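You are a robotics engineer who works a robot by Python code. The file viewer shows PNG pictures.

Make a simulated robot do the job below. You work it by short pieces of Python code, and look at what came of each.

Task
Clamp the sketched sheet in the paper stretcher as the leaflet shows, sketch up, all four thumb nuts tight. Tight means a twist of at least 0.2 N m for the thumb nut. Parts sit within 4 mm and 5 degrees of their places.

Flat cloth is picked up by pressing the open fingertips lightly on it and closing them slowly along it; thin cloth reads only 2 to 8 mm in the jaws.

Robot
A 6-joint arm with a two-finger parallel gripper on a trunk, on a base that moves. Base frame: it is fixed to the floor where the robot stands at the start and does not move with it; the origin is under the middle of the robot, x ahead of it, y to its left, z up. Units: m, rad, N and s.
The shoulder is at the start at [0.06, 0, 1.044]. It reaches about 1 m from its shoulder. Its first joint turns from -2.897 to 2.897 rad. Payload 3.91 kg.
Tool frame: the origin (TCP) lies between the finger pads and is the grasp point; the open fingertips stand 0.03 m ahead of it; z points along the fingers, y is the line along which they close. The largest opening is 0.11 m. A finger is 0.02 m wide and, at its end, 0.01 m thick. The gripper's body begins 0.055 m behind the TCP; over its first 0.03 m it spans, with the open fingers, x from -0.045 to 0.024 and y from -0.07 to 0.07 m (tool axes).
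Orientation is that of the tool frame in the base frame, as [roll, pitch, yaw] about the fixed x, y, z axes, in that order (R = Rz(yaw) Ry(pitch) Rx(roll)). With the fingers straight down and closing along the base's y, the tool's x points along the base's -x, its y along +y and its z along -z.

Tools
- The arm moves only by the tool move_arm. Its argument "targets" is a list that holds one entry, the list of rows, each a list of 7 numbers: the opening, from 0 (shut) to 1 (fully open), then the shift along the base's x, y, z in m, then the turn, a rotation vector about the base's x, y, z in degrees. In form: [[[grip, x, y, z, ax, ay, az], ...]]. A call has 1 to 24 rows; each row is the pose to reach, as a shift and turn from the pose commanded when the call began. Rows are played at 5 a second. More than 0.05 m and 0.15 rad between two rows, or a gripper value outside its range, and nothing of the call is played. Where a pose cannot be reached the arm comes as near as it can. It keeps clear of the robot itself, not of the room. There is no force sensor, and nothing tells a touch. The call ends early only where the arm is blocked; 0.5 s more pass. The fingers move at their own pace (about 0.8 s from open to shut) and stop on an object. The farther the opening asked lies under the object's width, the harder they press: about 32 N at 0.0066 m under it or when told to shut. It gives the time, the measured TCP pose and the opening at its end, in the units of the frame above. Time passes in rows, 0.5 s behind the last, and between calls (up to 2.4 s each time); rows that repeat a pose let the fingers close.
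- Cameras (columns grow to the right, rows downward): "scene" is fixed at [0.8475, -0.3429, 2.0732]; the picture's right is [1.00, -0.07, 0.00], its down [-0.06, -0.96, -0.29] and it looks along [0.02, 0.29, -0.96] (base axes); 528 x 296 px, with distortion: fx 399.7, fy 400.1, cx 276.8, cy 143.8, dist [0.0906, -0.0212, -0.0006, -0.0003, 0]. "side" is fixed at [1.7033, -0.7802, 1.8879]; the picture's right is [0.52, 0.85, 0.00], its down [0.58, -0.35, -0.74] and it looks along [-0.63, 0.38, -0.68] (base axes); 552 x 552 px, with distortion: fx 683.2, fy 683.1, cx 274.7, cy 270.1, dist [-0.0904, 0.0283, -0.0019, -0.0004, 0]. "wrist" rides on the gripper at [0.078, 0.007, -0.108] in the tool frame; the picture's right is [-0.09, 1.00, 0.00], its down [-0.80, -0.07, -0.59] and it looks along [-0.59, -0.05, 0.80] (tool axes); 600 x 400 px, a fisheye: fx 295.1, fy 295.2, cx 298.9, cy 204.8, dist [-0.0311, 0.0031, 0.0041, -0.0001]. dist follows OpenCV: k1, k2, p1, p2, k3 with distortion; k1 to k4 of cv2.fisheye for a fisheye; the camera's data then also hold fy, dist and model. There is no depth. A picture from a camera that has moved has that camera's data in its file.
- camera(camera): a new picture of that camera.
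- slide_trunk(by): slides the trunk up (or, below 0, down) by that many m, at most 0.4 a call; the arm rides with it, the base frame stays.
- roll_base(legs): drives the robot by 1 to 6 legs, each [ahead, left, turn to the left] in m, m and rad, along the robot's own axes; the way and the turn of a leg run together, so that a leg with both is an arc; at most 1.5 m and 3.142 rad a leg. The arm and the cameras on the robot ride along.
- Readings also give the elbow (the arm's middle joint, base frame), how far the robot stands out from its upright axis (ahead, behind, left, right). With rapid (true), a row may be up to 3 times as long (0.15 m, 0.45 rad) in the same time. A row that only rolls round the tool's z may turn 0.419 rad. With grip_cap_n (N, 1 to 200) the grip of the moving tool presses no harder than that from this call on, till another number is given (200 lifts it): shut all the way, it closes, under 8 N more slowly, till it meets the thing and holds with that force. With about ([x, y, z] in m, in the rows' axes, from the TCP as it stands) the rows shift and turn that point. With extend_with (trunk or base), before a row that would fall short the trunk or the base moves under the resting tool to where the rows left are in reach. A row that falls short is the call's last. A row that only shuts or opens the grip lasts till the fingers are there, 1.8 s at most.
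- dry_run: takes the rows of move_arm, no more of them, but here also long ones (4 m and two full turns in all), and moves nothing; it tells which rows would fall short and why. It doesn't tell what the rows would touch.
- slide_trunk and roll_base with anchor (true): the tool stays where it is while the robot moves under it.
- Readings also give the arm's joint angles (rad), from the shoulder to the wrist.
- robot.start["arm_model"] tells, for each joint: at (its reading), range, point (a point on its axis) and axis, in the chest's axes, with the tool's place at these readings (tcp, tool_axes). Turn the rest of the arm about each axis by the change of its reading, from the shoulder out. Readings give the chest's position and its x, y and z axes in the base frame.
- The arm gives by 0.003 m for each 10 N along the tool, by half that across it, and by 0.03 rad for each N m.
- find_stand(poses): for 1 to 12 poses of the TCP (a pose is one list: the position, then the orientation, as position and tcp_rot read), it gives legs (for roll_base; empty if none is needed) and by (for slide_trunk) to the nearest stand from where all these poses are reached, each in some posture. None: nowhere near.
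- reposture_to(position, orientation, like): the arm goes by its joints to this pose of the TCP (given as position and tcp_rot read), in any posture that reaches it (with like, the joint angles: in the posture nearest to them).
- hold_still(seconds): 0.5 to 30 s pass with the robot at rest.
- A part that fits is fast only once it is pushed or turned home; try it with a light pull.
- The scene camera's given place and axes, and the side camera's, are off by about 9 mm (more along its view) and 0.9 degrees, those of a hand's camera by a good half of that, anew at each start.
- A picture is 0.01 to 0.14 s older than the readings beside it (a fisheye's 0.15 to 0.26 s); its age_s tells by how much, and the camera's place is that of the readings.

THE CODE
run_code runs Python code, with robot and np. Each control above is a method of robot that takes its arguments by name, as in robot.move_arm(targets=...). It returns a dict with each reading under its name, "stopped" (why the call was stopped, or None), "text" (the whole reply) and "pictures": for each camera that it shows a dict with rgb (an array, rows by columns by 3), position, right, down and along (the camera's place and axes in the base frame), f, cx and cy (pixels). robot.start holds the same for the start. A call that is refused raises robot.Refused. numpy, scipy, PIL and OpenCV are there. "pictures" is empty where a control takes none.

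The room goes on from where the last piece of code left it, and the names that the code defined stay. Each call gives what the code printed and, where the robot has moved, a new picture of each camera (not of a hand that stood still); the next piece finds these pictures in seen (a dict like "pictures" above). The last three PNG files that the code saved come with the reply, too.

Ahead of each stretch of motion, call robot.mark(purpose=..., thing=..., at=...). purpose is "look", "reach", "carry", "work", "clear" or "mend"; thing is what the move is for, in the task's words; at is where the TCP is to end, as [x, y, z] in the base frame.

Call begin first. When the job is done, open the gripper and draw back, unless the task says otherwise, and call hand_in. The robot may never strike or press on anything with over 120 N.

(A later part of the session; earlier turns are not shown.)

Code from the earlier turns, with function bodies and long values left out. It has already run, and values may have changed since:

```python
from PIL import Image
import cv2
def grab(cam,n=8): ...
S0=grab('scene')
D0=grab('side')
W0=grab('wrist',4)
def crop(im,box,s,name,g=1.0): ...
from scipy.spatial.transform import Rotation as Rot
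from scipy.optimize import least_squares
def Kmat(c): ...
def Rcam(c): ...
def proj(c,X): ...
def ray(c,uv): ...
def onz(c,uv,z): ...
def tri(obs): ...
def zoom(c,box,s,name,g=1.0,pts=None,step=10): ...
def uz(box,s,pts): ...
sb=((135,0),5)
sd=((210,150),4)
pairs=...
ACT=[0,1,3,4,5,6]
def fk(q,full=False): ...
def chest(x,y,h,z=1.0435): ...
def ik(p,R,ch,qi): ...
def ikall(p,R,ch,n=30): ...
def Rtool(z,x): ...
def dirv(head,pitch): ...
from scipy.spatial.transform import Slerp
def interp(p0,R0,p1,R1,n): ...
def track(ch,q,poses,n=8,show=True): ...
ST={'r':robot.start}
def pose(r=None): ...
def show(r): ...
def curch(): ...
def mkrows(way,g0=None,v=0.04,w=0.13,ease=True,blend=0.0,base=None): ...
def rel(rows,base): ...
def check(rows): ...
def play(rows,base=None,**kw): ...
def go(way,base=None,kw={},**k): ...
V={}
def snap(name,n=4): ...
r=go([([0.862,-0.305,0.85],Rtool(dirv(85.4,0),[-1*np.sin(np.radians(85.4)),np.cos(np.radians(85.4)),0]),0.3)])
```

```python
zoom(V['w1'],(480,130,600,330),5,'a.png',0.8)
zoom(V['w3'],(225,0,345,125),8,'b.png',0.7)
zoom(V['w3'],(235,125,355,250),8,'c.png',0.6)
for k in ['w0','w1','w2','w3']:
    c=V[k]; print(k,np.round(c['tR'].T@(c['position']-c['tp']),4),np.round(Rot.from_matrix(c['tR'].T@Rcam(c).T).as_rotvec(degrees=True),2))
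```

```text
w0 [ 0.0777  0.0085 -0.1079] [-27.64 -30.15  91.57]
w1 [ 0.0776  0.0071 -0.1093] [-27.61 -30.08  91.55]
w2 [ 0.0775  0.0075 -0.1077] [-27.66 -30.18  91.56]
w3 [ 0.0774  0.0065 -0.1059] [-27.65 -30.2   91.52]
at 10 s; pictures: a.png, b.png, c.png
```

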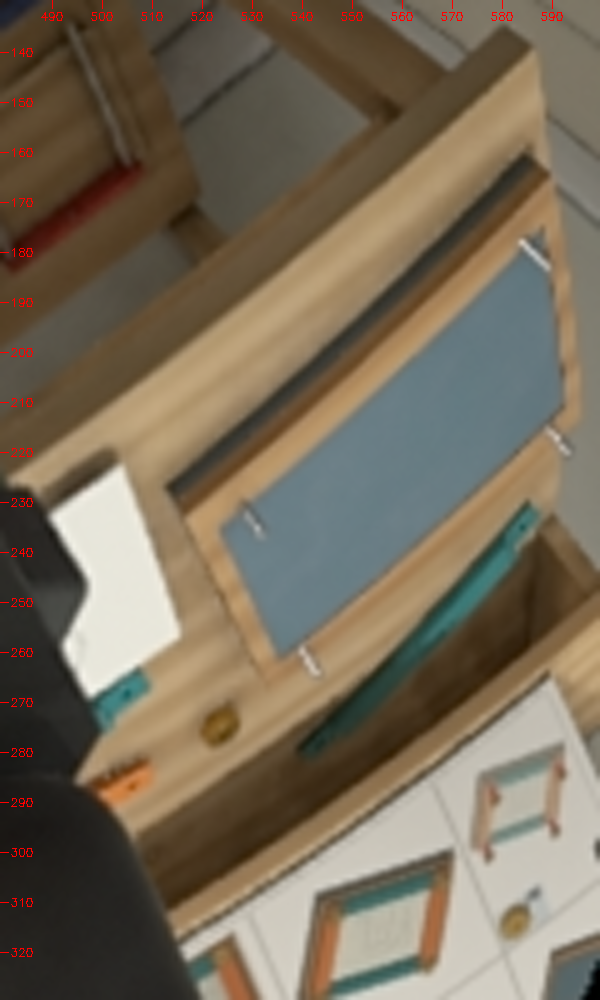

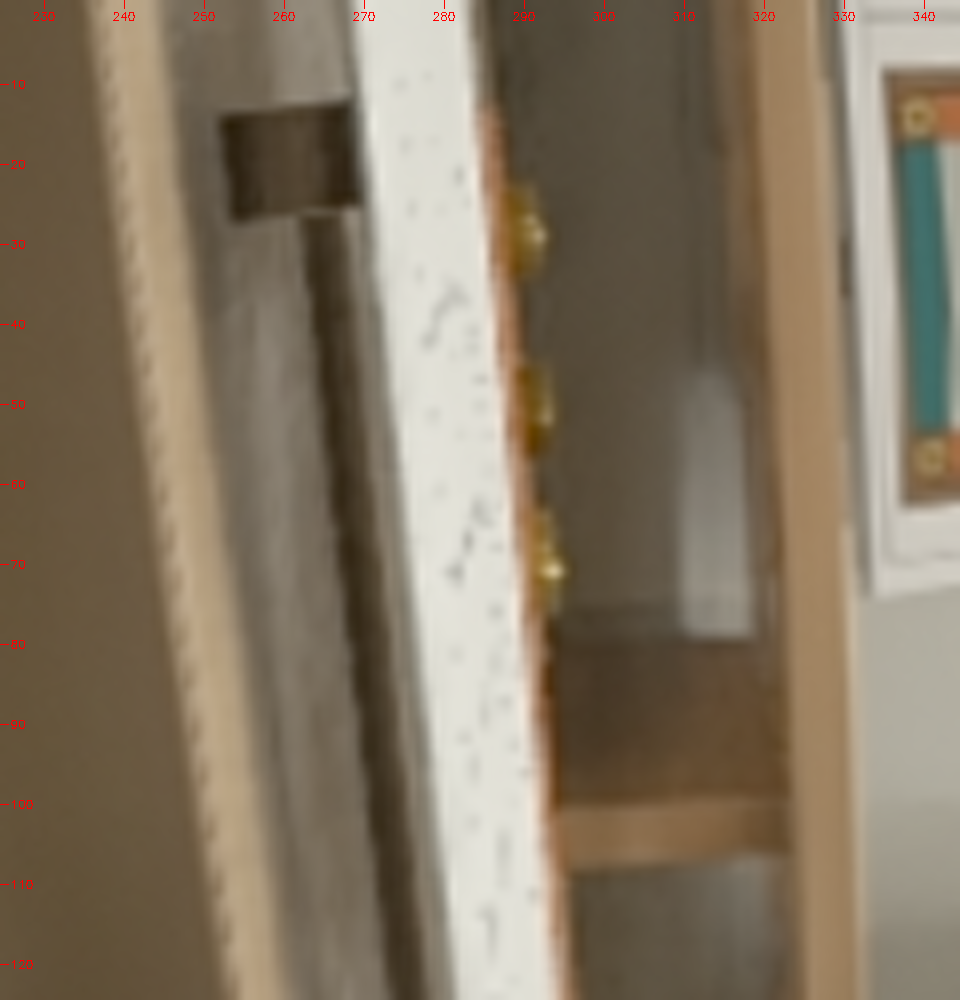

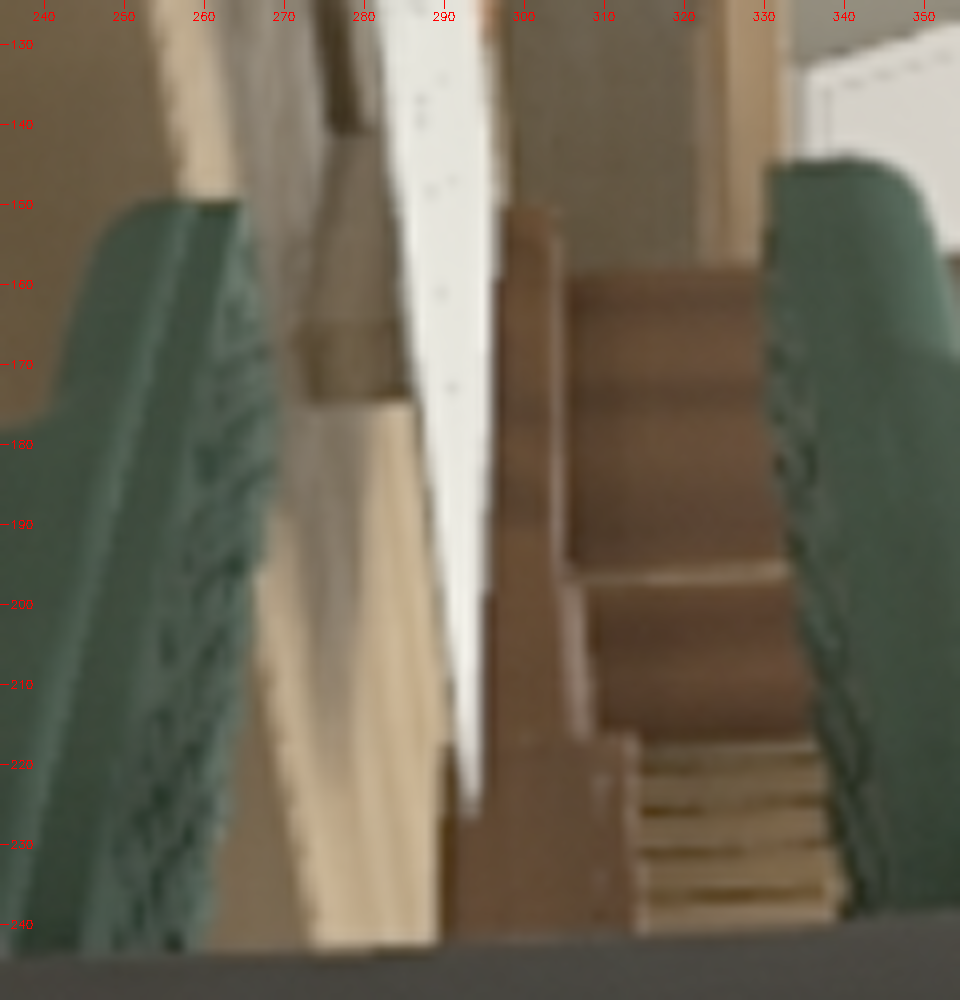

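```python
V['S0']=S0; V['D0']=D0
MR=Rot.from_rotvec([-27.64,-30.15,91.55],degrees=True).as_matrix(); MP=np.array([0.0776,0.0073,-0.1078])
def camtool(c):
    R=Rcam(c).T@MR.T; return c['position']-R@MP,R
for k in ['w0','w1','w2','w3']:
    print(k,np.round(camtool(V[k])[0],4),V[k]['tp'])
for i in range(3):
    c=robot.camera(camera='wrist')['pictures']['wrist']; print(c['position'],c['along'])
print(seen['wrist']['position'])
OBS={}
def add(name,view,uv): OBS.setdefault(name,{})[view]=np.array(uv,float)
for k,(a,b) in pairs.items():
    if k.startswith('stud') or k in('desk_FL',): continue
    add(k,'S0',uz(*sb,a)); add(k,'D0',uz(*sd,b))
b=((250,0),5)
for k,p in {'sheet_FL':(65,208),'sheet_BL':(360,197),'sheet_BR':(370,831),'sheet_FR':(137,1046),'teal1_L':(381,302),'teal1_R':(411,786),'or1_L':(489,331),'or1_R':(468,732),'brd_FR':(210,130),'blue_FR':(256,84),'blue_BR':(464,68),'stud_FR_top':(321,22),'stud_BR_top':(532,31)}.items(): add(k,'w2',uz(*b,p))
b=((480,130),5)
for k,p in {'sheet_FL':(120,461),'sheet_BL':(181,635),'teal1_L':(129,693),'brd_FR':(185,516),'blue_FR':(221,527),'blue_BR':(278,661),'blue_FL':(545,225),'blue_BL':(564,407),'brd_FL':(552,176),'stud_FR_top':(263,537),'stud_BR_top':(319,673),'stud_FL_top':(549,268),'stud_BL_top':(570,454),'teal2_L':(523,526),'teal2_R':(318,744)}.items(): add(k,'w1',uz(*b,p))
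b=((480,170),7)
for k,p in {'blue_BL':(336,187),'stud_BL_top':(374,270),'teal2_L':(527,206),'teal2_R':(436,580),'brd_BL':(406,144)}.items(): add(k,'w0',uz(*b,p))
b=((220,160),6)
for k,p in {'blue_BL':(482,127),'blue_BR':(827,421),'blue_FR':(479,571),'blue_FL':(160,256),'stud_BL_top':(519,98),'stud_BR_top':(818,348),'stud_FR_top':(440,510),'stud_FL_top':(159,235)}.items(): add(k,'D0',uz(*b,p))
b=((140,80),9)
for k,p in {'blue_BL':(113,542),'blue_BR':(801,485),'blue_FR':(829,960),'blue_FL':(109,1026),'stud_FR_top':(771,967)}.items(): add(k,'S0',uz(*b,p))
add('or1_R','S0',uz(*sb,(926,630)))
add('sheet_FR','w3',(293.3,227))
add('leaf_BR','S0',(303.5,83.2));add('leaf_BR','D0',(473.5,247.3));add('leaf_BR','w2',(391.5,115));add('leaf_BR','w3',(333.5,73.8))
add('lnBR','w2',(399.7,101));add('lnBR','w3',(341,56.5));add('lnBR','D0',(467.4,229.4));add('lnBR','S0',uz(*sb,(786,389)))
add('lnTR','w2',(430,102.2));add('lnTR','w3',(370,53.3));add('lnTR','D0',(488.5,198.6));add('lnTR','S0',uz(*sb,(789,272)))
add('lnBL','w2',(401.6,63.4));add('lnBL','w3',(339.2,14));add('lnBL','D0',(441.2,206.6));add('lnBL','S0',uz(*sb,(635,389)))
add('lnTL','w2',(432,66));add('lnTL','w3',(369.8,13.8));add('lnTL','D0',(461,176.3));add('lnTL','S0',uz(*sb,(631,272)))
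FING=[(0.1101,-1,1,(199,155.5)),(0.1101,-1,-1,(206.5,183)),(0.1101,1,1,(399.3,143)),(0.1101,1,-1,(396.3,173)),(0.0332,-1,1,(264.8,149.5)),(0.0332,1,1,(330.2,145.2)),(0.0882,1,1,(380.2,143.2)),(0.0882,-1,1,(217.5,154))]
def corr(c,d):
    q=dict(c); R=Rcam(c); dR=Rot.from_rotvec(d[3:6]).as_matrix()
    q['position']=c['position']+R.T@d[:3]; R2=dR@R
    q['right'],q['down'],q['along']=R2; return q
CAL={'w':np.zeros(6),'S':np.zeros(6),'D':np.zeros(6),'fw':0.009}
TC=dict(W0); TC['position']=MP; TC['right'],TC['down'],TC['along']=MR.T
def cam(k,cal=None):
    cal=cal or CAL; c=corr(V[k],cal[k[0]])
    if k in cal: c=corr(c,cal[k])
    return c
from scipy.sparse import lil_matrix
PTS={}
def BA(verbose=True):
    names=[k for k in OBS if len(OBS[k])>=2]
    wv=sorted({v for k in names for v in OBS[k] if v[0]=='w'})
    X0=[tri([(cam(v),u) for v,u in OBS[k].items()])[0] for k in names]
    def unpack(x):
        cal={'w':x[:6],'S':x[6:12],'D':x[12:18],'fw':x[18]}
        for i,v in enumerate(wv): cal[v]=x[19+6*i:25+6*i]
        return cal,x[19+6*len(wv):].reshape(-1,3)
    byv={}
    for i,k in enumerate(names):
        for v,u in OBS[k].items(): byv.setdefault(v,[]).append((i,u))
    def f(x):
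        cal,X=unpack(x); res=[]
        for v,l in byv.items():
            res.append(((proj(cam(v,cal),X[[i for i,u in l]])-np.array([u for i,u in l]))/0.35).ravel())
        tc=corr(TC,cal['w'])
        res.append(((proj(tc,[[sx*cal['fw'],sy*g/2,0.03] for g,sy,sx,u in FING])-np.array([u for *_,u in FING]))/0.8).ravel())
        res.append(cal['w']/np.r_[[0.003]*3,[0.006]*3])
        for k in 'SD': res.append(cal[k]/np.r_[0.005,0.005,0.008,[0.01]*3])
        for v in wv: res.append(cal[v]/np.r_[[0.0005 if v!='w0' else 0.003]*3,[0.001 if v!='w0' else 0.004]*3])
        return np.concatenate(res)
    x0=np.r_[CAL['w'],CAL['S'],CAL['D'],CAL['fw'],np.zeros(6*len(wv)),np.ravel(X0)]
    s=least_squares(f,x0,loss='soft_l1',f_scale=1.5,x_scale=0.005,max_nfev=25)
    cal,X=unpack(s.x); CAL.update(cal)
    for k,x in zip(names,X):
        PTS[k]=x
        if verbose: print(k,np.round(x,4),{v:np.round(proj(cam(v),x)[0]-u,1).tolist() for v,u in OBS[k].items()})
    for k in cal: print(k,np.round(np.array(cal[k])*1e3,1))
    print(np.round(proj(corr(TC,cal['w']),[[sx*cal['fw'],sy*g/2,0.03] for g,sy,sx,u in FING])-np.array([u for *_,u in FING]),1).tolist())
BA()
```

```text
w0 [ 0.2285 -0.4153  1.134 ] [ 0.2286 -0.4165  1.1339]
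w1 [ 0.8449 -0.7257  1.134 ] [ 0.8449 -0.7255  1.1326]
w2 [ 0.7991 -0.3978  0.9915] [ 0.7989 -0.3979  0.9914]
w3 [ 0.8627 -0.3053  0.8514] [ 0.8623 -0.3071  0.8523]
[ 0.7773 -0.407   0.8592] [ 0.6504  0.7576 -0.0558]
[ 0.7773 -0.407   0.8592] [ 0.6504  0.7576 -0.0558]
[ 0.7773 -0.407   0.8592] [ 0.6504  0.7576 -0.0558]
[ 0.7773 -0.407   0.8592]
sheet_BL [ 0.7577 -0.0225  0.8375] {'S0': [-0.2, 0.1], 'D0': [0.1, -0.1], 'w2': [-0.0, 0.2], 'w1': [0.1, -0.1]}
sheet_BR [ 0.9964 -0.041   0.8369] {'S0': [-0.1, 0.4], 'D0': [0.3, -0.2], 'w2': [-0.1, 0.0]}
sheet_FR [ 0.9835 -0.2085  0.8364] {'S0': [-0.2, -0.2], 'D0': [0.0, 0.1], 'w2': [-0.1, 0.2], 'w3': [0.1, -0.1]}
sheet_FL [ 0.7446 -0.191   0.8356] {'S0': [0.0, -0.4], 'D0': [-0.3, 0.2], 'w2': [-0.2, 0.1], 'w1': [0.6, 0.5]}
nutA [0.7593 0.129  0.8353] {'S0': [-0.0, 0.0], 'D0': [0.0, -0.0]}
nutB [0.9355 0.1766 0.8339] {'S0': [-0.0, 0.0], 'D0': [0.0, -0.0]}
or1_L [0.8275 0.1155 0.8326] {'S0': [-0.1, 0.2], 'D0': [0.2, -0.0], 'w2': [0.0, -0.0]}
teal1_L [0.8013 0.0182 0.8254] {'S0': [-0.0, 0.1], 'D0': [0.1, -0.1], 'w2': [0.1, -0.1], 'w1': [-0.4, -0.2]}
teal1_R [1.0111 0.0282 0.8256] {'S0': [0.1, 0.1], 'D0': [-0.0, 0.2], 'w2': [0.2, -0.2]}
teal2_L [0.4987 0.1965 0.8272] {'S0': [-0.1, 0.3], 'D0': [0.3, -0.1], 'w1': [-0.1, -0.0], 'w0': [-0.0, -0.0]}
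brd_BR [0.7225 0.0939 0.8444] {'S0': [0.2, -0.4], 'D0': [-0.3, 0.1]}
brd_FR [ 0.7291 -0.1335  0.8447] {'S0': [0.2, -0.3], 'D0': [-0.2, -1.0], 'w2': [-0.3, 0.2], 'w1': [0.0, -0.0]}
brd_FL [ 0.4614 -0.1412  0.8449] {'S0': [-0.3, 0.3], 'D0': [0.2, -0.1], 'w1': [-0.3, 0.1]}
brd_BL [0.4537 0.0872 0.8461] {'S0': [0.1, 0.3], 'D0': [0.1, 0.0], 'w0': [0.2, -0.0]}
or1_R [1.0073 0.0807 0.8316] {'w2': [0.0, -0.1], 'S0': [0.1, 0.1]}
blue_FR [ 0.7154 -0.1048  0.8453] {'w2': [0.2, -0.4], 'w1': [-0.5, 0.2], 'D0': [-0.2, 0.5], 'S0': [-0.0, -0.1]}
blue_BR [0.7099 0.0672 0.8451] {'w2': [0.3, 0.0], 'w1': [0.1, -0.4], 'D0': [0.0, 0.2], 'S0': [0.1, -0.1]}
stud_FR_top [ 0.6992 -0.1119  0.8698] {'w2': [-0.0, 0.0], 'w1': [0.1, -0.2], 'D0': [0.2, -0.2], 'S0': [0.2, 0.2]}
stud_BR_top [0.6943 0.0713 0.8708] {'w2': [-0.2, -0.2], 'w1': [0.1, 1.1], 'D0': [-0.1, 0.1]}
blue_FL [ 0.471  -0.1104  0.8439] {'w1': [-0.4, 0.2], 'D0': [-1.2, -0.0], 'S0': [-0.1, -0.7]}
blue_BL [0.4681 0.0586 0.8472] {'w1': [0.4, -0.2], 'w0': [0.0, 0.1], 'D0': [0.2, 0.1], 'S0': [0.0, 0.1]}
stud_FL_top [ 0.4893 -0.1171  0.8686] {'w1': [0.2, 0.0], 'D0': [0.0, 0.1]}
stud_BL_top [0.4834 0.0668 0.8694] {'w1': [0.2, -0.0], 'w0': [-0.2, -0.0], 'D0': [0.1, -0.1]}
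teal2_R [0.6988 0.2664 0.8274] {'w1': [0.0, 0.0], 'w0': [-0.0, -0.0]}
leaf_BR [0.957  0.1965 0.9158] {'S0': [-0.0, -0.2], 'D0': [-0.2, -0.7], 'w2': [-0.4, 0.1], 'w3': [-0.1, 0.3]}
lnBR [0.9205 0.2084 0.9342] {'w2': [0.2, -0.1], 'w3': [-0.0, -0.1], 'D0': [0.1, 0.1], 'S0': [0.0, 0.1]}
lnTR [0.9228 0.25   1.0058] {'w2': [-0.2, 0.0], 'w3': [0.1, -0.0], 'D0': [-0.1, -0.1], 'S0': [0.1, -0.2]}
lnBL [0.8265 0.214  0.9346] {'w2': [0.0, 0.1], 'w3': [0.0, -0.1], 'D0': [0.1, 0.1], 'S0': [-0.0, 0.1]}
lnTL [0.8289 0.2554 1.0064] {'w2': [0.5, 0.2], 'w3': [-0.3, -0.0], 'D0': [-0.2, 0.2], 'S0': [-0.1, -0.2]}
w [-1.1  0.8 -1.6 18.1 -5.1 11.9]
S [-1.7 -2.1  3.5  3.2  6.1  8.5]
D [-2.5 -2.   0.7 -2.1 -5.   3.4]
fw 9.3
w0 [ 1.   0.2 -1.  -0.4 -1.7 -0.2]
w1 [ 0.1  0.2 -0.   0.4 -0.2 -0.2]
w2 [-0.2  0.2 -0.1  0.   0.1 -0.2]
w3 [-0.  -0.1  0.  -0.   0.2  0.3]
[[0.0, 0.6], [0.3, 0.8], [0.1, -0.3], [-0.0, -1.1], [1.7, -0.1], [-0.9, -0.1], [-0.0, -0.1], [-0.2, 0.0]]
at 10 s; pictures: none, as the robot has not moved
```

```python
from scipy.ndimage import map_coordinates, gaussian_filter1d
def edgepts(c,A,B,n=20,rng=3.0,sign=0,wts=None,t0=0.05,t1=0.95,thr=4):
    im=c.get('frgb',c['rgb']).astype(np.float32); out=[]
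    for t in np.linspace(t0,t1,n):
        X=np.array(A)+(np.array(B)-A)*t
        u,u2=proj(c,[X,X+(np.array(B)-A)*1e-3]); d=(u2-u)/np.linalg.norm(u2-u); nn=np.array([-d[1],d[0]])
        if not(2<u[0]<im.shape[1]-3 and 2<u[1]<im.shape[0]-3): continue
        s=np.arange(-rng-1.5,rng+1.51,0.1)
        pr=np.zeros((len(s),3))
        for o in (-1,0,1):
            P=u+d*o+nn*s[:,None]
            pr+=np.stack([map_coordinates(im[...,k],[P[:,1],P[:,0]],order=1,mode='nearest') for k in range(3)],1)/3
        g=gaussian_filter1d(pr,6,axis=0,order=1)*10
        g=np.linalg.norm(g,axis=1) if wts is None else (g@np.array(wts,float))*sign if sign else np.abs(g@np.array(wts,float))
        g[np.abs(s)>rng]=0; i=np.argmax(g)
        if g[i]>thr and abs(s[i])<rng-0.15: out.append(u+nn*s[i])
    return np.array(out).reshape(-1,2)
def linedist(c,uv,A,B):
    n=np.cross(np.array(A)-c['position'],np.array(B)-c['position']); n/=np.linalg.norm(n)
    return ray(c,uv)@n*c['f']
def fitline(A,B,views):
    A=np.array(A,float);B=np.array(B,float)
    def mk(x): return A+[0,x[0],x[2]],B+[0,x[1],x[2]]
    s=least_squares(lambda x:np.concatenate([linedist(cam(v),u,*mk(x)) for v,u in views.items()]),np.zeros(3),loss='soft_l1',f_scale=0.4,x_scale=1e-3)
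    print(np.round(mk(s.x),4).tolist(),{v:np.round([np.median(linedist(cam(v),u,*mk(s.x))),np.std(linedist(cam(v),u,*mk(s.x)))],2).tolist() for v,u in views.items()}); return mk(s.x)
A,B=PTS['sheet_FL'],PTS['sheet_FR']
vs={v:edgepts(cam(v),A,B,rng=2.5) for v in ['S0','D0','w2','w3']}
sf=fitline(A,B,vs)
A=np.array([0.74,-0.205,0.8205]);B=np.array([1.0,-0.224,0.8205])
vs={'w3':np.array([[235.8,0],[243.3,62],[252.2,124],[256.5,148],[273.5,241]]),'w2':uz((250,0),5,[(0,560),(22,780),(62,1090)]),'S0':edgepts(cam('S0'),A,B,rng=2.5)}
df=fitline(A,B,vs)
c=cam('w3')
print('rail base',onz(c,[[252.3,14],[253.8,27],[272.5,174.5]],df[0][2]))
print('desk FL',onz(cam('S0'),[[141.3,220.3],[153.5,95]],df[0][2]),onz(cam('D0'),[[211,212.3]],df[0][2]),onz(cam('w1'),[[585.6,139]],df[0][2]))
zoom(V['w2'],(225,0,325,240),4,'a.png',0.6,pts=proj(cam('w2'),np.linspace(df[0],df[1],10)))
```

```text
[[0.7446, -0.192, 0.8363], [0.9835, -0.2104, 0.8372]] {'S0': [-0.25, 0.11], 'D0': [0.03, 0.06], 'w2': [0.17, 0.15], 'w3': [-0.14, 0.5]}
[[0.74, -0.2086, 0.8174], [1.0, -0.2242, 0.8174]] {'w3': [0.1, 0.38], 'w2': [-0.57, 0.52], 'S0': [0.05, 0.04]}
rail base [[ 0.7916968  -0.14797096  0.81740102]
 [ 0.80377245 -0.14894324  0.81740102]
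 [ 0.95019477 -0.16525957  0.81740102]]
desk FL [[ 0.43510964 -0.18797327  0.81740102]
 [ 0.45909297  0.226287    0.81740102]] [[ 0.43203009 -0.1893387   0.81740102]] [[ 0.43845399 -0.19389464  0.81740102]]
at 10 s; pictures: a.png
```

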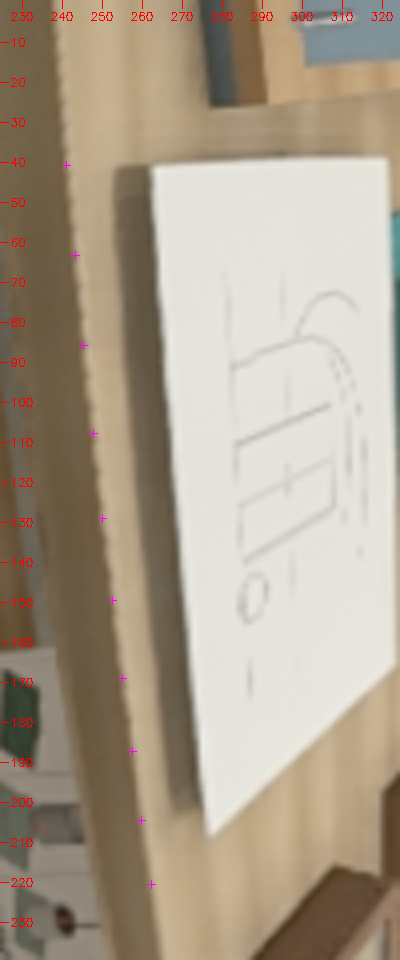

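```python
def TCam(): return corr(TC,CAL['w'])
def rectify(c,O,ex,ey,w,h,res=0.0002,g=0.7,name=None,grid=0.005):
    """picture of the plane O+a*ex+b*ey, a in w, b in h"""
    a=np.arange(w[0],w[1],res);b=np.arange(h[1],h[0],-res)
    AA,BB=np.meshgrid(a,b); X=np.array(O)+AA.reshape(-1,1)*np.array(ex)+BB.reshape(-1,1)*np.array(ey)
    uv=proj(c,X).reshape(len(b),len(a),2).astype(np.float32)
    o=cv2.remap(c.get('frgb',c['rgb']).astype(np.float32),uv[...,0],uv[...,1],cv2.INTER_CUBIC)
    o=np.ascontiguousarray((255*(np.clip(o,0,255)/255)**g).astype(np.uint8))
    if grid:
        for x in np.arange(np.ceil(w[0]/grid),w[1]/grid)*grid:
            X=int(round((x-w[0])/res)); 
            for y in np.arange(np.ceil(h[0]/grid),h[1]/grid)*grid:
                cv2.circle(o,(X,int(round((h[1]-y)/res))),1,(255,0,0),-1)
            cv2.putText(o,'%d'%round(x*1e3),(X-10,12),0,0.35,(255,0,0),1)
        for y in np.arange(np.ceil(h[0]/grid),h[1]/grid)*grid: cv2.putText(o,'%d'%round(y*1e3),(2,int(round((h[1]-y)/res))+4),0,0.35,(255,0,0),1)
    if name: Image.fromarray(o).save(name)
    return o
tc=TCam(); tc['frgb']=V['w3']['frgb']
rectify(tc,[0.0095,0,0],[0,1,0],[0,0,1],(-0.045,0.045),(-0.04,0.04),res=0.0001,g=0.5,name='a.png')
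```

```text
at 10 s; pictures: a.png
```

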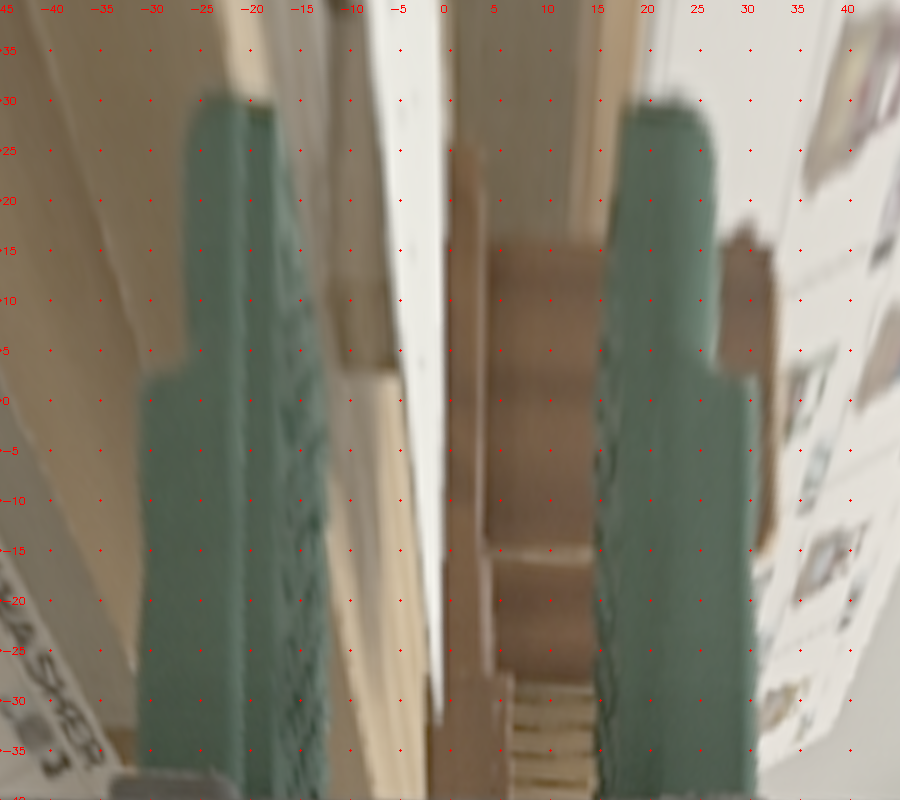

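```python
def pose(r=None):
    if r is not None: return np.array(r['position'],float),Rot.from_euler('xyz',r['tcp_rot']).as_matrix()
    return camtool(robot.camera(camera='wrist')['pictures']['wrist'])
def Rside(head,pitch):
    h=np.radians(head); return Rtool(dirv(head,pitch),[-np.sin(h),np.cos(h),0])
E=np.array([0.864,-0.2008,0.8387]); d=dirv(85.7,0)
r=go([(E-d*0.048,Rside(85.7,0),0.01/0.11)],v=0.025)
snap('w4'); print(pose()[0])
c=cam('w4'); tc=TCam()
zoom(V['w4'],(230,60,370,250),5,'a.png',0.6,pts=proj(c,np.r_[np.linspace(sf[0],sf[1],25),np.linspace(df[0],df[1],25)]))
```

```text
rows 4 end q [ 0.6   1.28  1.47  1.84  1.46 -1.2 ] err 0.0000 step 0.04 minJ6 1.46
{'stopped': None, 'time': 11.2, 'position': [0.8598, -0.2507, 0.8361], 'tcp_rot': [1.565, -0.003, 3.067], 'grip_width': 0.0105, 'joint angles': [0.6, 1.286, 0.0, 1.473, 1.84, 1.47, -1.203], 'robot x, y, heading': [0.3896, -0.6062, 0.81]}
miss mm [-0.5 -1.6 -1.8] deg [ 0.17  0.01 -0.03]
[ 0.85992446 -0.25025182  0.83689252]
at 11 s; pictures: scene, wrist, side, a.png
```

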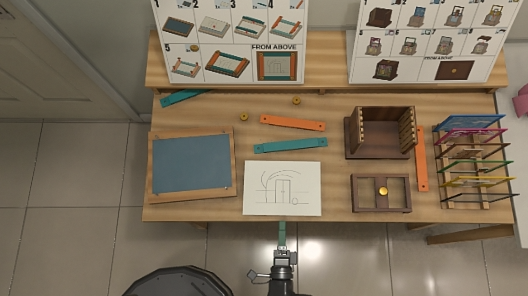

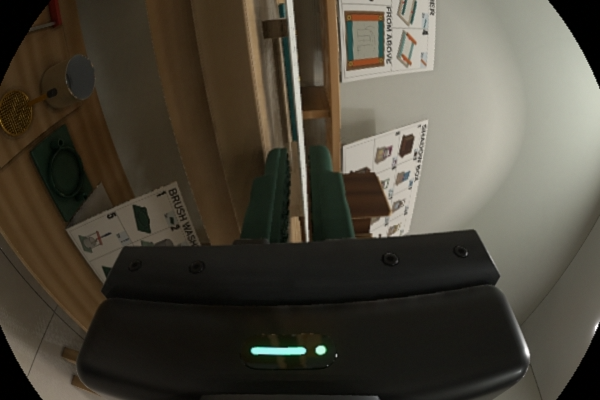

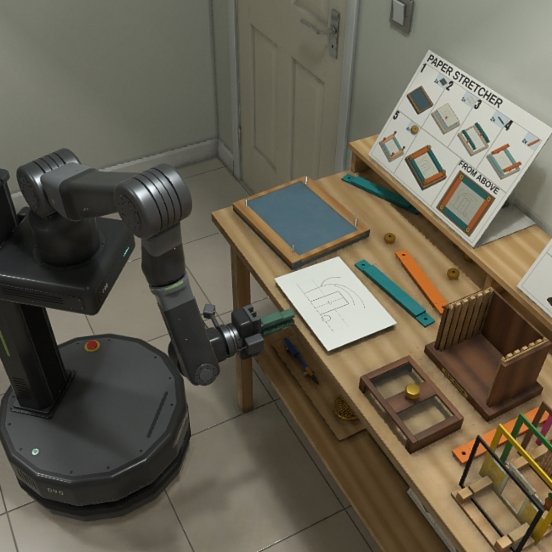

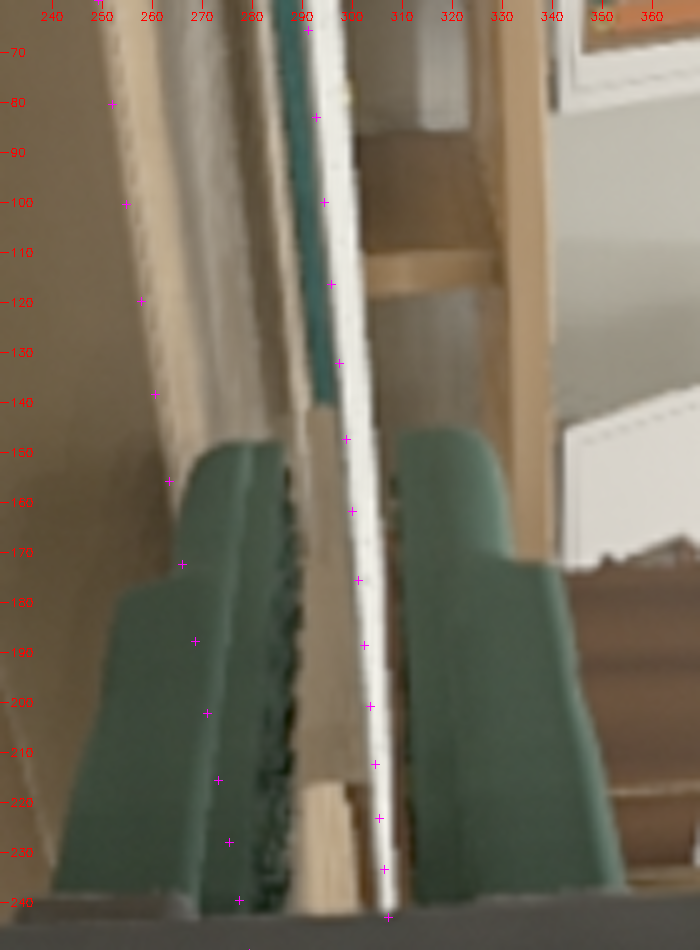

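```python
G=E-d*0.012+[0,0,-0.0003]
rows=mkrows([(G,Rside(85.7,0),0.01/0.11)],v=0.015)
rows+=[(G,Rside(85.7,0),0.01/0.11)]+[(G,Rside(85.7,0),0.0)]*2
r=play(rows)
snap('w5'); print(pose()[0]); V['S5']=grab('scene',4); V['D5']=grab('side',4)
c=cam('w5')
zoom(V['w5'],(230,0,370,250),4,'a.png',0.6,pts=proj(c,np.r_[np.linspace(sf[0],sf[1],25),np.linspace(df[0],df[1],25)]))
```

```text
{'stopped': None, 'time': 13.6, 'position': [0.8635, -0.2119, 0.8395], 'tcp_rot': [1.573, -0.005, 3.062], 'grip_width': 0.0001, 'joint angles': [0.529, 1.279, 0.0, 1.445, 1.908, 1.426, -1.178], 'robot x, y, heading': [0.3896, -0.6061, 0.81]}
miss mm [-0.   0.9  0.9] deg [-0.07  0.2  -0.35]
[ 0.86305724 -0.21185513  0.83926976]
at 14 s; pictures: scene, wrist, side, a.png
```

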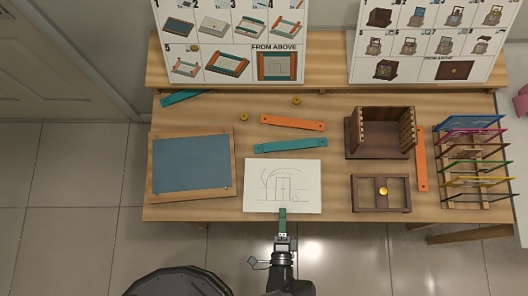

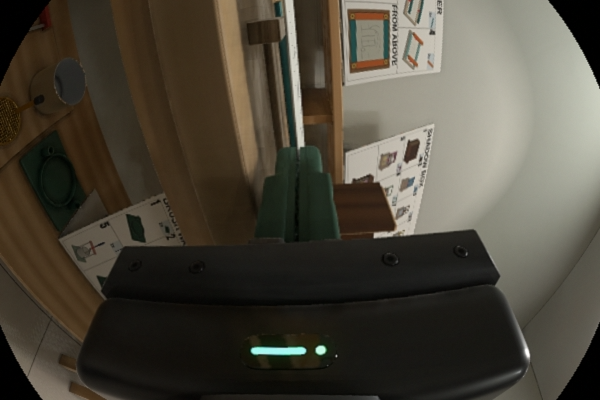

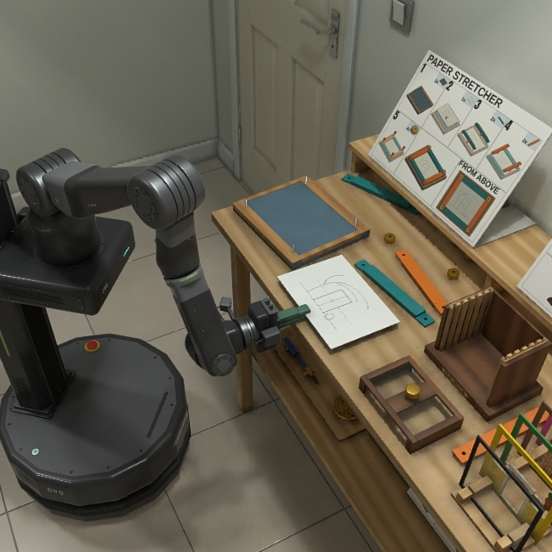

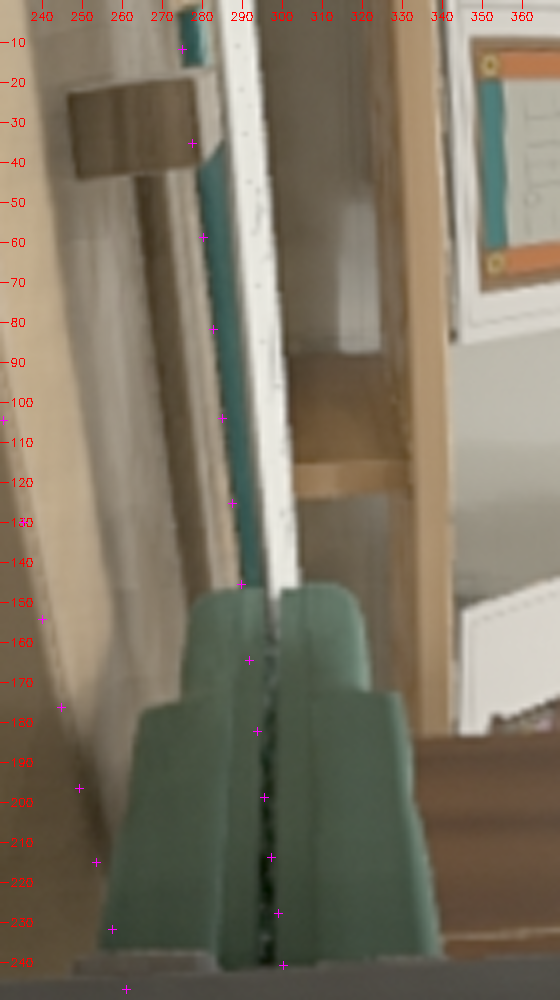

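```python
def rectpts(x,L,W):
    R=Rot.from_euler('xyz',x[3:6]).as_matrix()
    return np.array([x[:3]+R@[sx*L/2,sy*W/2,0] for sx,sy in((-1,-1),(1,-1),(1,1),(-1,1))])
def fitrect(x0,L,W,views,free=(0,1,2,3,4,5),size=False,rng=2.5,it=2,skip={},wts=None,sign=0,n=24):
    x=np.r_[x0,L,W].astype(float); free=list(free)+([6,7] if size else [])
    for k in range(it):
        C=rectpts(x,*x[6:]); data=[]
        for v in views:
            c=cam(v)
            for e in range(4):
                if e in skip.get(v,()): continue
                u=edgepts(c,C[e],C[(e+1)%4],n=n,rng=rng if k==0 else min(rng,1.5),wts=wts,sign=sign)
                if len(u)>3: data.append((v,c,e,u))
        def res(y):
            xx=x.copy();xx[free]=y;C=rectpts(xx,*xx[6:])
            return [linedist(c,u,C[e],C[(e+1)%4]) for v,c,e,u in data]
        s=least_squares(lambda y:np.concatenate(res(y)),x[free],loss='cauchy',f_scale=0.3,x_scale=1e-3); x[free]=s.x
    print('centre',np.round(x[:3],4),'rpy',np.round(np.degrees(x[3:6]),2),'size',np.round(x[6:],4),[(v,e,len(u),round(float(np.median(r)),2)) for (v,c,e,u),r in zip(data,res(s.x))])
    return x
sh0=fitrect([0.8706,-0.1158,0.837,0,0,np.radians(-4.3)],0.24,0.169,['S0','D0','w2'],size=True)
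sh5=fitrect([0.871,-0.110,0.839,0,0,np.radians(-4.3)],*sh0[6:],['S5','D5'])
bl=fitrect([0.591,-0.0224,0.845,0,0,np.radians(1.6)],0.243,0.171,['S0','D0','w1','w2'],free=(0,1,2,5),size=True,skip={'w2':(0,2,3)})
p,R=pose(); print('sheet in tool',np.round((rectpts(sh5,*sh5[6:])-p)@R,4))
zoom(V['S5'],(235,145,335,245),8,'a.png',pts=proj(cam('S5'),rectpts(sh5,*sh5[6:])))
```

```text
centre [ 0.8702 -0.1162  0.837 ] rpy [ 0.32  0.2  -4.22] size [0.2398 0.17  ] [('S0', 0, 24, -0.19), ('S0', 1, 24, -0.1), ('S0', 2, 24, 0.19), ('S0', 3, 24, -0.0), ('D0', 0, 24, 0.0), ('D0', 1, 24, -0.0), ('D0', 2, 24, -0.11), ('D0', 3, 24, 0.2), ('w2', 0, 24, 0.11), ('w2', 1, 24, 0.09), ('w2', 2, 21, 0.0), ('w2', 3, 24, -0.1)]
centre [ 0.8709 -0.1087  0.8396] rpy [-0.13  0.59 -4.41] size [0.2398 0.17  ] [('S5', 0, 23, -0.3), ('S5', 1, 24, -0.0), ('S5', 2, 24, 0.01), ('S5', 3, 24, -0.1), ('D5', 0, 23, 0.19), ('D5', 1, 24, -0.0), ('D5', 2, 24, 0.01), ('D5', 3, 24, 0.09)]
centre [ 0.5913 -0.0228  0.8469] rpy [0.   0.   1.54] size [0.2441 0.1742] [('S0', 0, 23, -0.17), ('S0', 1, 24, -0.04), ('S0', 2, 24, -0.01), ('S0', 3, 24, -0.07), ('D0', 0, 24, 0.02), ('D0', 1, 24, -0.1), ('D0', 2, 24, -0.01), ('D0', 3, 24, 0.22), ('w1', 0, 24, 0.38), ('w1', 1, 24, 0.2), ('w1', 2, 24, 0.0), ('w1', 3, 23, -0.19), ('w2', 1, 24, 0.01)]
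sheet in tool [[ 0.1201  0.0014  0.0179]
 [-0.1197 -0.0003  0.0189]
 [-0.119  -0.0004  0.1889]
 [ 0.1208  0.0012  0.1879]]
at 14 s; pictures: a.png
```

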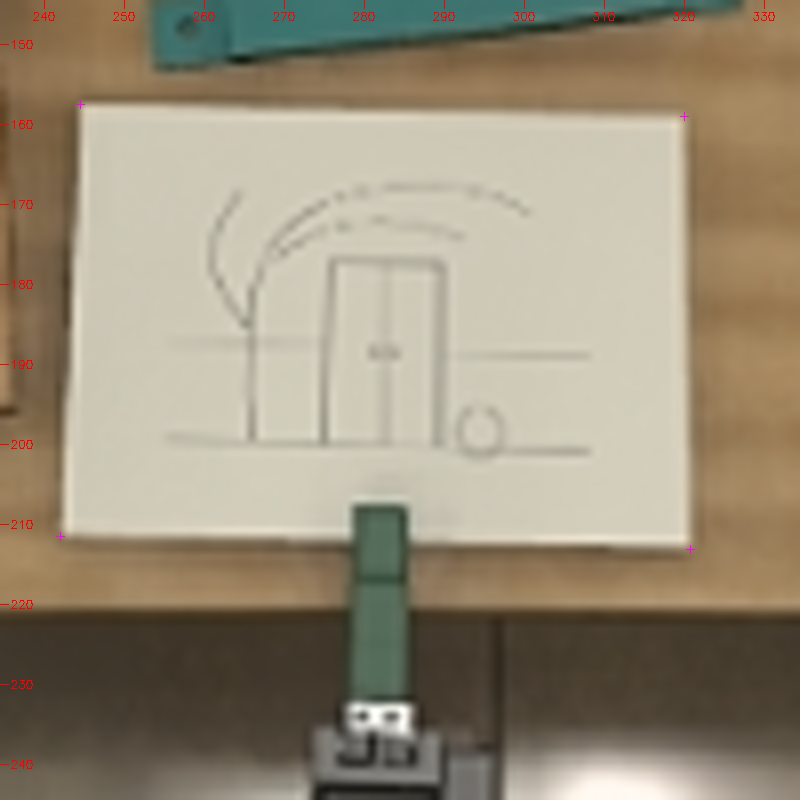

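```python
def Rz(a): return Rot.from_euler('z',a,degrees=True).as_matrix()
def Rx(a): return Rot.from_euler('x',a,degrees=True).as_matrix()
p,R=pose()
Rts=Rot.from_euler('y',0.24,degrees=True).as_matrix()@np.array([[-1,0,0],[0,0,1],[0,1,0.]])
print(np.round(R@Rts,3), np.degrees(np.arctan2((R@Rts)[1,0],(R@Rts)[0,0])))
far_t=np.array([0.0009,0,0.1884])
BC=np.array([0.5913,-0.0228,0.846]); BY=1.54
def sheetpose(far,tilt,yaw=BY):
    Rs=Rz(yaw)@Rx(-tilt); Rt=Rs@Rts.T
    return np.array(far)-Rt@far_t,Rt
FAR=BC+Rz(BY)@[0,0.0865,0.0008]
robot.mark(purpose='carry',thing='sketched sheet',at=[float(x) for x in sheetpose(FAR,11.5)[0]])
way=[(p+[0,-0.003,0.045],R,0,0.02),(p+[-0.05,0.0,0.085],R,0,0.03),(*sheetpose(FAR+[0.03,-0.012,0.06],7),0,0.035),(*sheetpose(FAR+[0,-0.002,0.034],11.5),0,0.02)]
r=go(way,blend=1.0)
snap('w6'); V['S6']=grab('scene',4); V['D6']=grab('side',4)
p,R=pose(); Rs=R@Rts; c0=p+R@far_t-Rs@[0,0.085,0]
print(c0,Rot.from_matrix(Rs).as_euler('xyz',degrees=True))
sh6=fitrect(np.r_[c0,Rot.from_matrix(Rs).as_euler('xyz')],0.2398,0.17,['S6','D6'])
print('sheet in tool',np.round((rectpts(sh6,*sh6[6:])-p)@R,4))
zoom(V['w6'],(200,0,400,250),4,'a.png',0.7,pts=proj(cam('w6'),np.r_[rectpts(sh6,*sh6[6:]),[PTS['stud_%s_top'%k] for k in('FL','FR','BL','BR')]]))
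```

```text
[[ 0.997  0.077  0.004]
 [-0.077  0.997  0.001]
 [-0.003 -0.002  1.   ]] -4.410028988478845
rows 13 end q [ 0.02  0.96  2.01  2.31  1.25 -1.44] err 0.0000 step 0.08 minJ6 1.25
{'stopped': None, 'time': 16.7, 'position': [0.5951, -0.1221, 0.9182], 'tcp_rot': [1.776, 0.007, -3.116], 'grip_width': 0.0001, 'joint angles': [0.016, 0.96, 0.0, 2.007, 2.309, 1.248, -1.447], 'robot x, y, heading': [0.3896, -0.6062, 0.81]}
miss mm [ 2.6  1.8 -0.3] deg [-0.27 -0.4   0.19]
[ 0.59364087 -0.01987878  0.89693955] [-11.77987822  -0.39363701   1.73534122]
centre [ 0.5922 -0.0197  0.8978] rpy [-11.58   0.06   1.73] size [0.2398 0.17  ] [('S6', 0, 22, -0.1), ('S6', 1, 24, -0.0), ('S6', 2, 24, 0.01), ('S6', 3, 24, -0.09), ('D6', 0, 22, 0.1), ('D6', 1, 24, 0.0), ('D6', 2, 24, 0.01), ('D6', 3, 24, 0.1)]
sheet in tool [[ 0.1214  0.0016  0.0177]
 [-0.1184 -0.0003  0.0191]
 [-0.1174  0.0003  0.1891]
 [ 0.1224  0.0022  0.1877]]
at 17 s; pictures: scene, wrist, side, a.png
```

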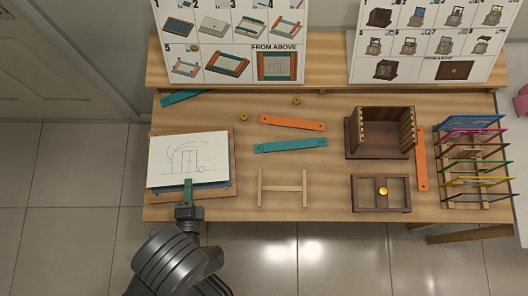

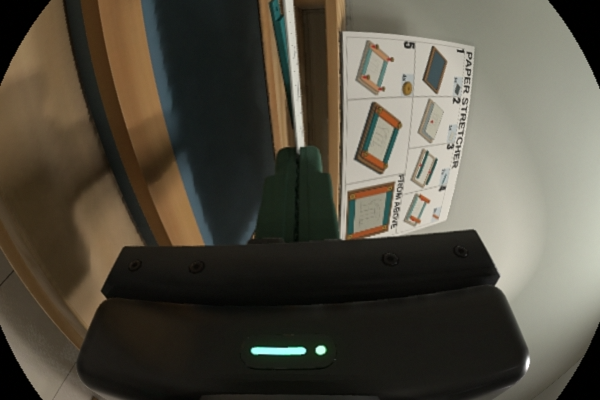

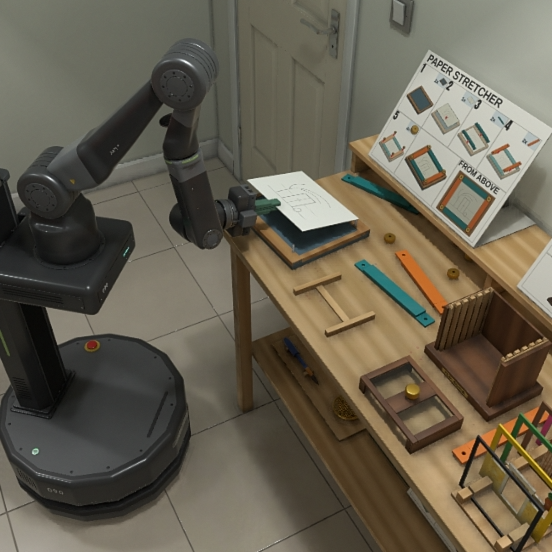

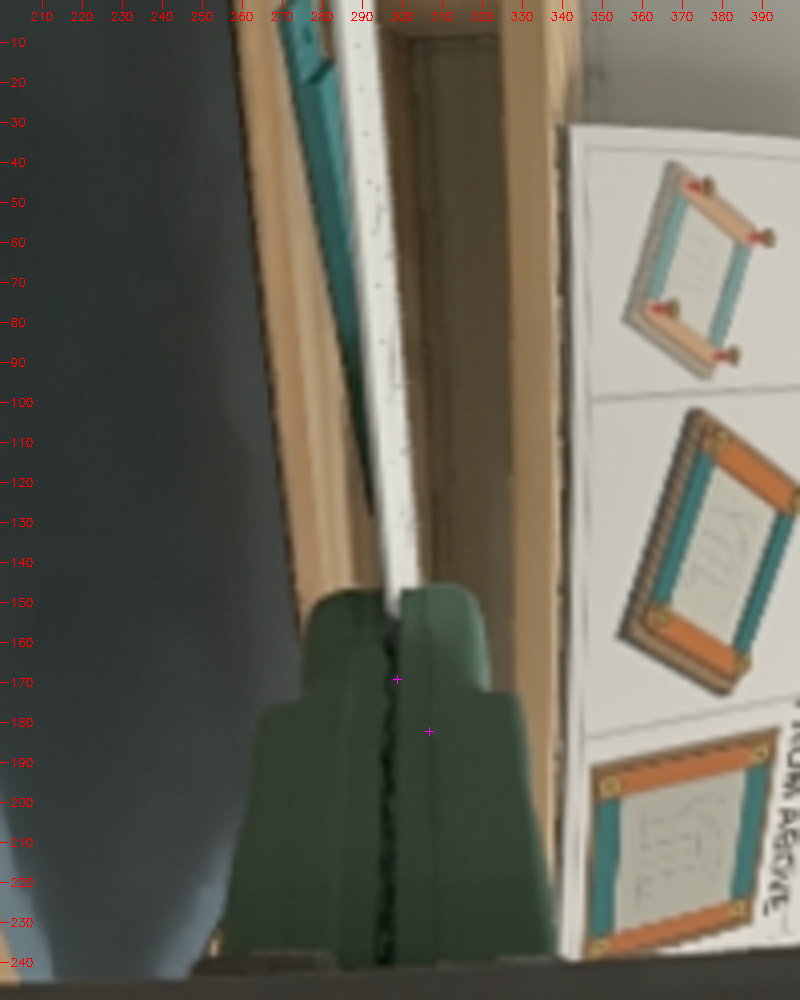

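```python
C=rectpts(bl,*bl[6:]); C[:,2]=0.846
zoom(V['w6'],(40,0,300,260),4,'a.png',0.6,pts=proj(cam('w6'),np.r_[np.linspace(C[0],C[1],30),np.linspace(C[3],C[2],20)]))
zoom(V['w6'],(245,0,305,160),7,'b.png',0.6)
zoom(V['w2'],(270,0,365,35),11,'c.png',0.8)
c=cam('w6')
print(c['position'])
for z in (0.844,0.845,0.846,0.847):
    b2=C.copy(); b2[:,2]=z
    u0=edgepts(c,C[0],C[1],n=40,rng=6); u2=edgepts(c,C[3],C[2],n=40,rng=3)
    X0=(onz(c,u0,z)-BC)@Rz(BY); X2=(onz(c,u2,z)-BC)@Rz(BY)
    print(z,np.round(X0[:14:3,:2]*1e3,1).tolist(),np.round(X2[:14:3,:2]*1e3,1).tolist())
```

```text
[ 0.52123823 -0.22904081  0.94587018]
0.844 [[-93.3, -83.9], [-76.0, -84.1], [-58.7, -84.1], [-41.5, -84.3], [-24.2, -84.3]] [[-87.5, 91.4], [-70.4, 90.5], [-53.2, 90.8], [-36.3, 89.5], [-19.1, 90.1]]
0.845 [[-93.1, -85.0], [-76.0, -85.3], [-58.9, -85.3], [-41.8, -85.5], [-24.7, -85.4]] [[-87.4, 88.5], [-70.4, 87.6], [-53.5, 87.9], [-36.7, 86.6], [-19.7, 87.2]]
0.846 [[-93.0, -86.2], [-76.0, -86.4], [-59.1, -86.5], [-42.2, -86.6], [-25.2, -86.6]] [[-87.3, 85.6], [-70.5, 84.7], [-53.7, 85.0], [-37.1, 83.7], [-20.2, 84.3]]
0.847 [[-92.8, -87.4], [-76.0, -87.6], [-59.2, -87.7], [-42.5, -87.8], [-25.7, -87.8]] [[-87.2, 82.7], [-70.5, 81.8], [-53.9, 82.1], [-37.4, 80.8], [-20.8, 81.4]]
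at 17 s; pictures: a.png, b.png, c.png
```

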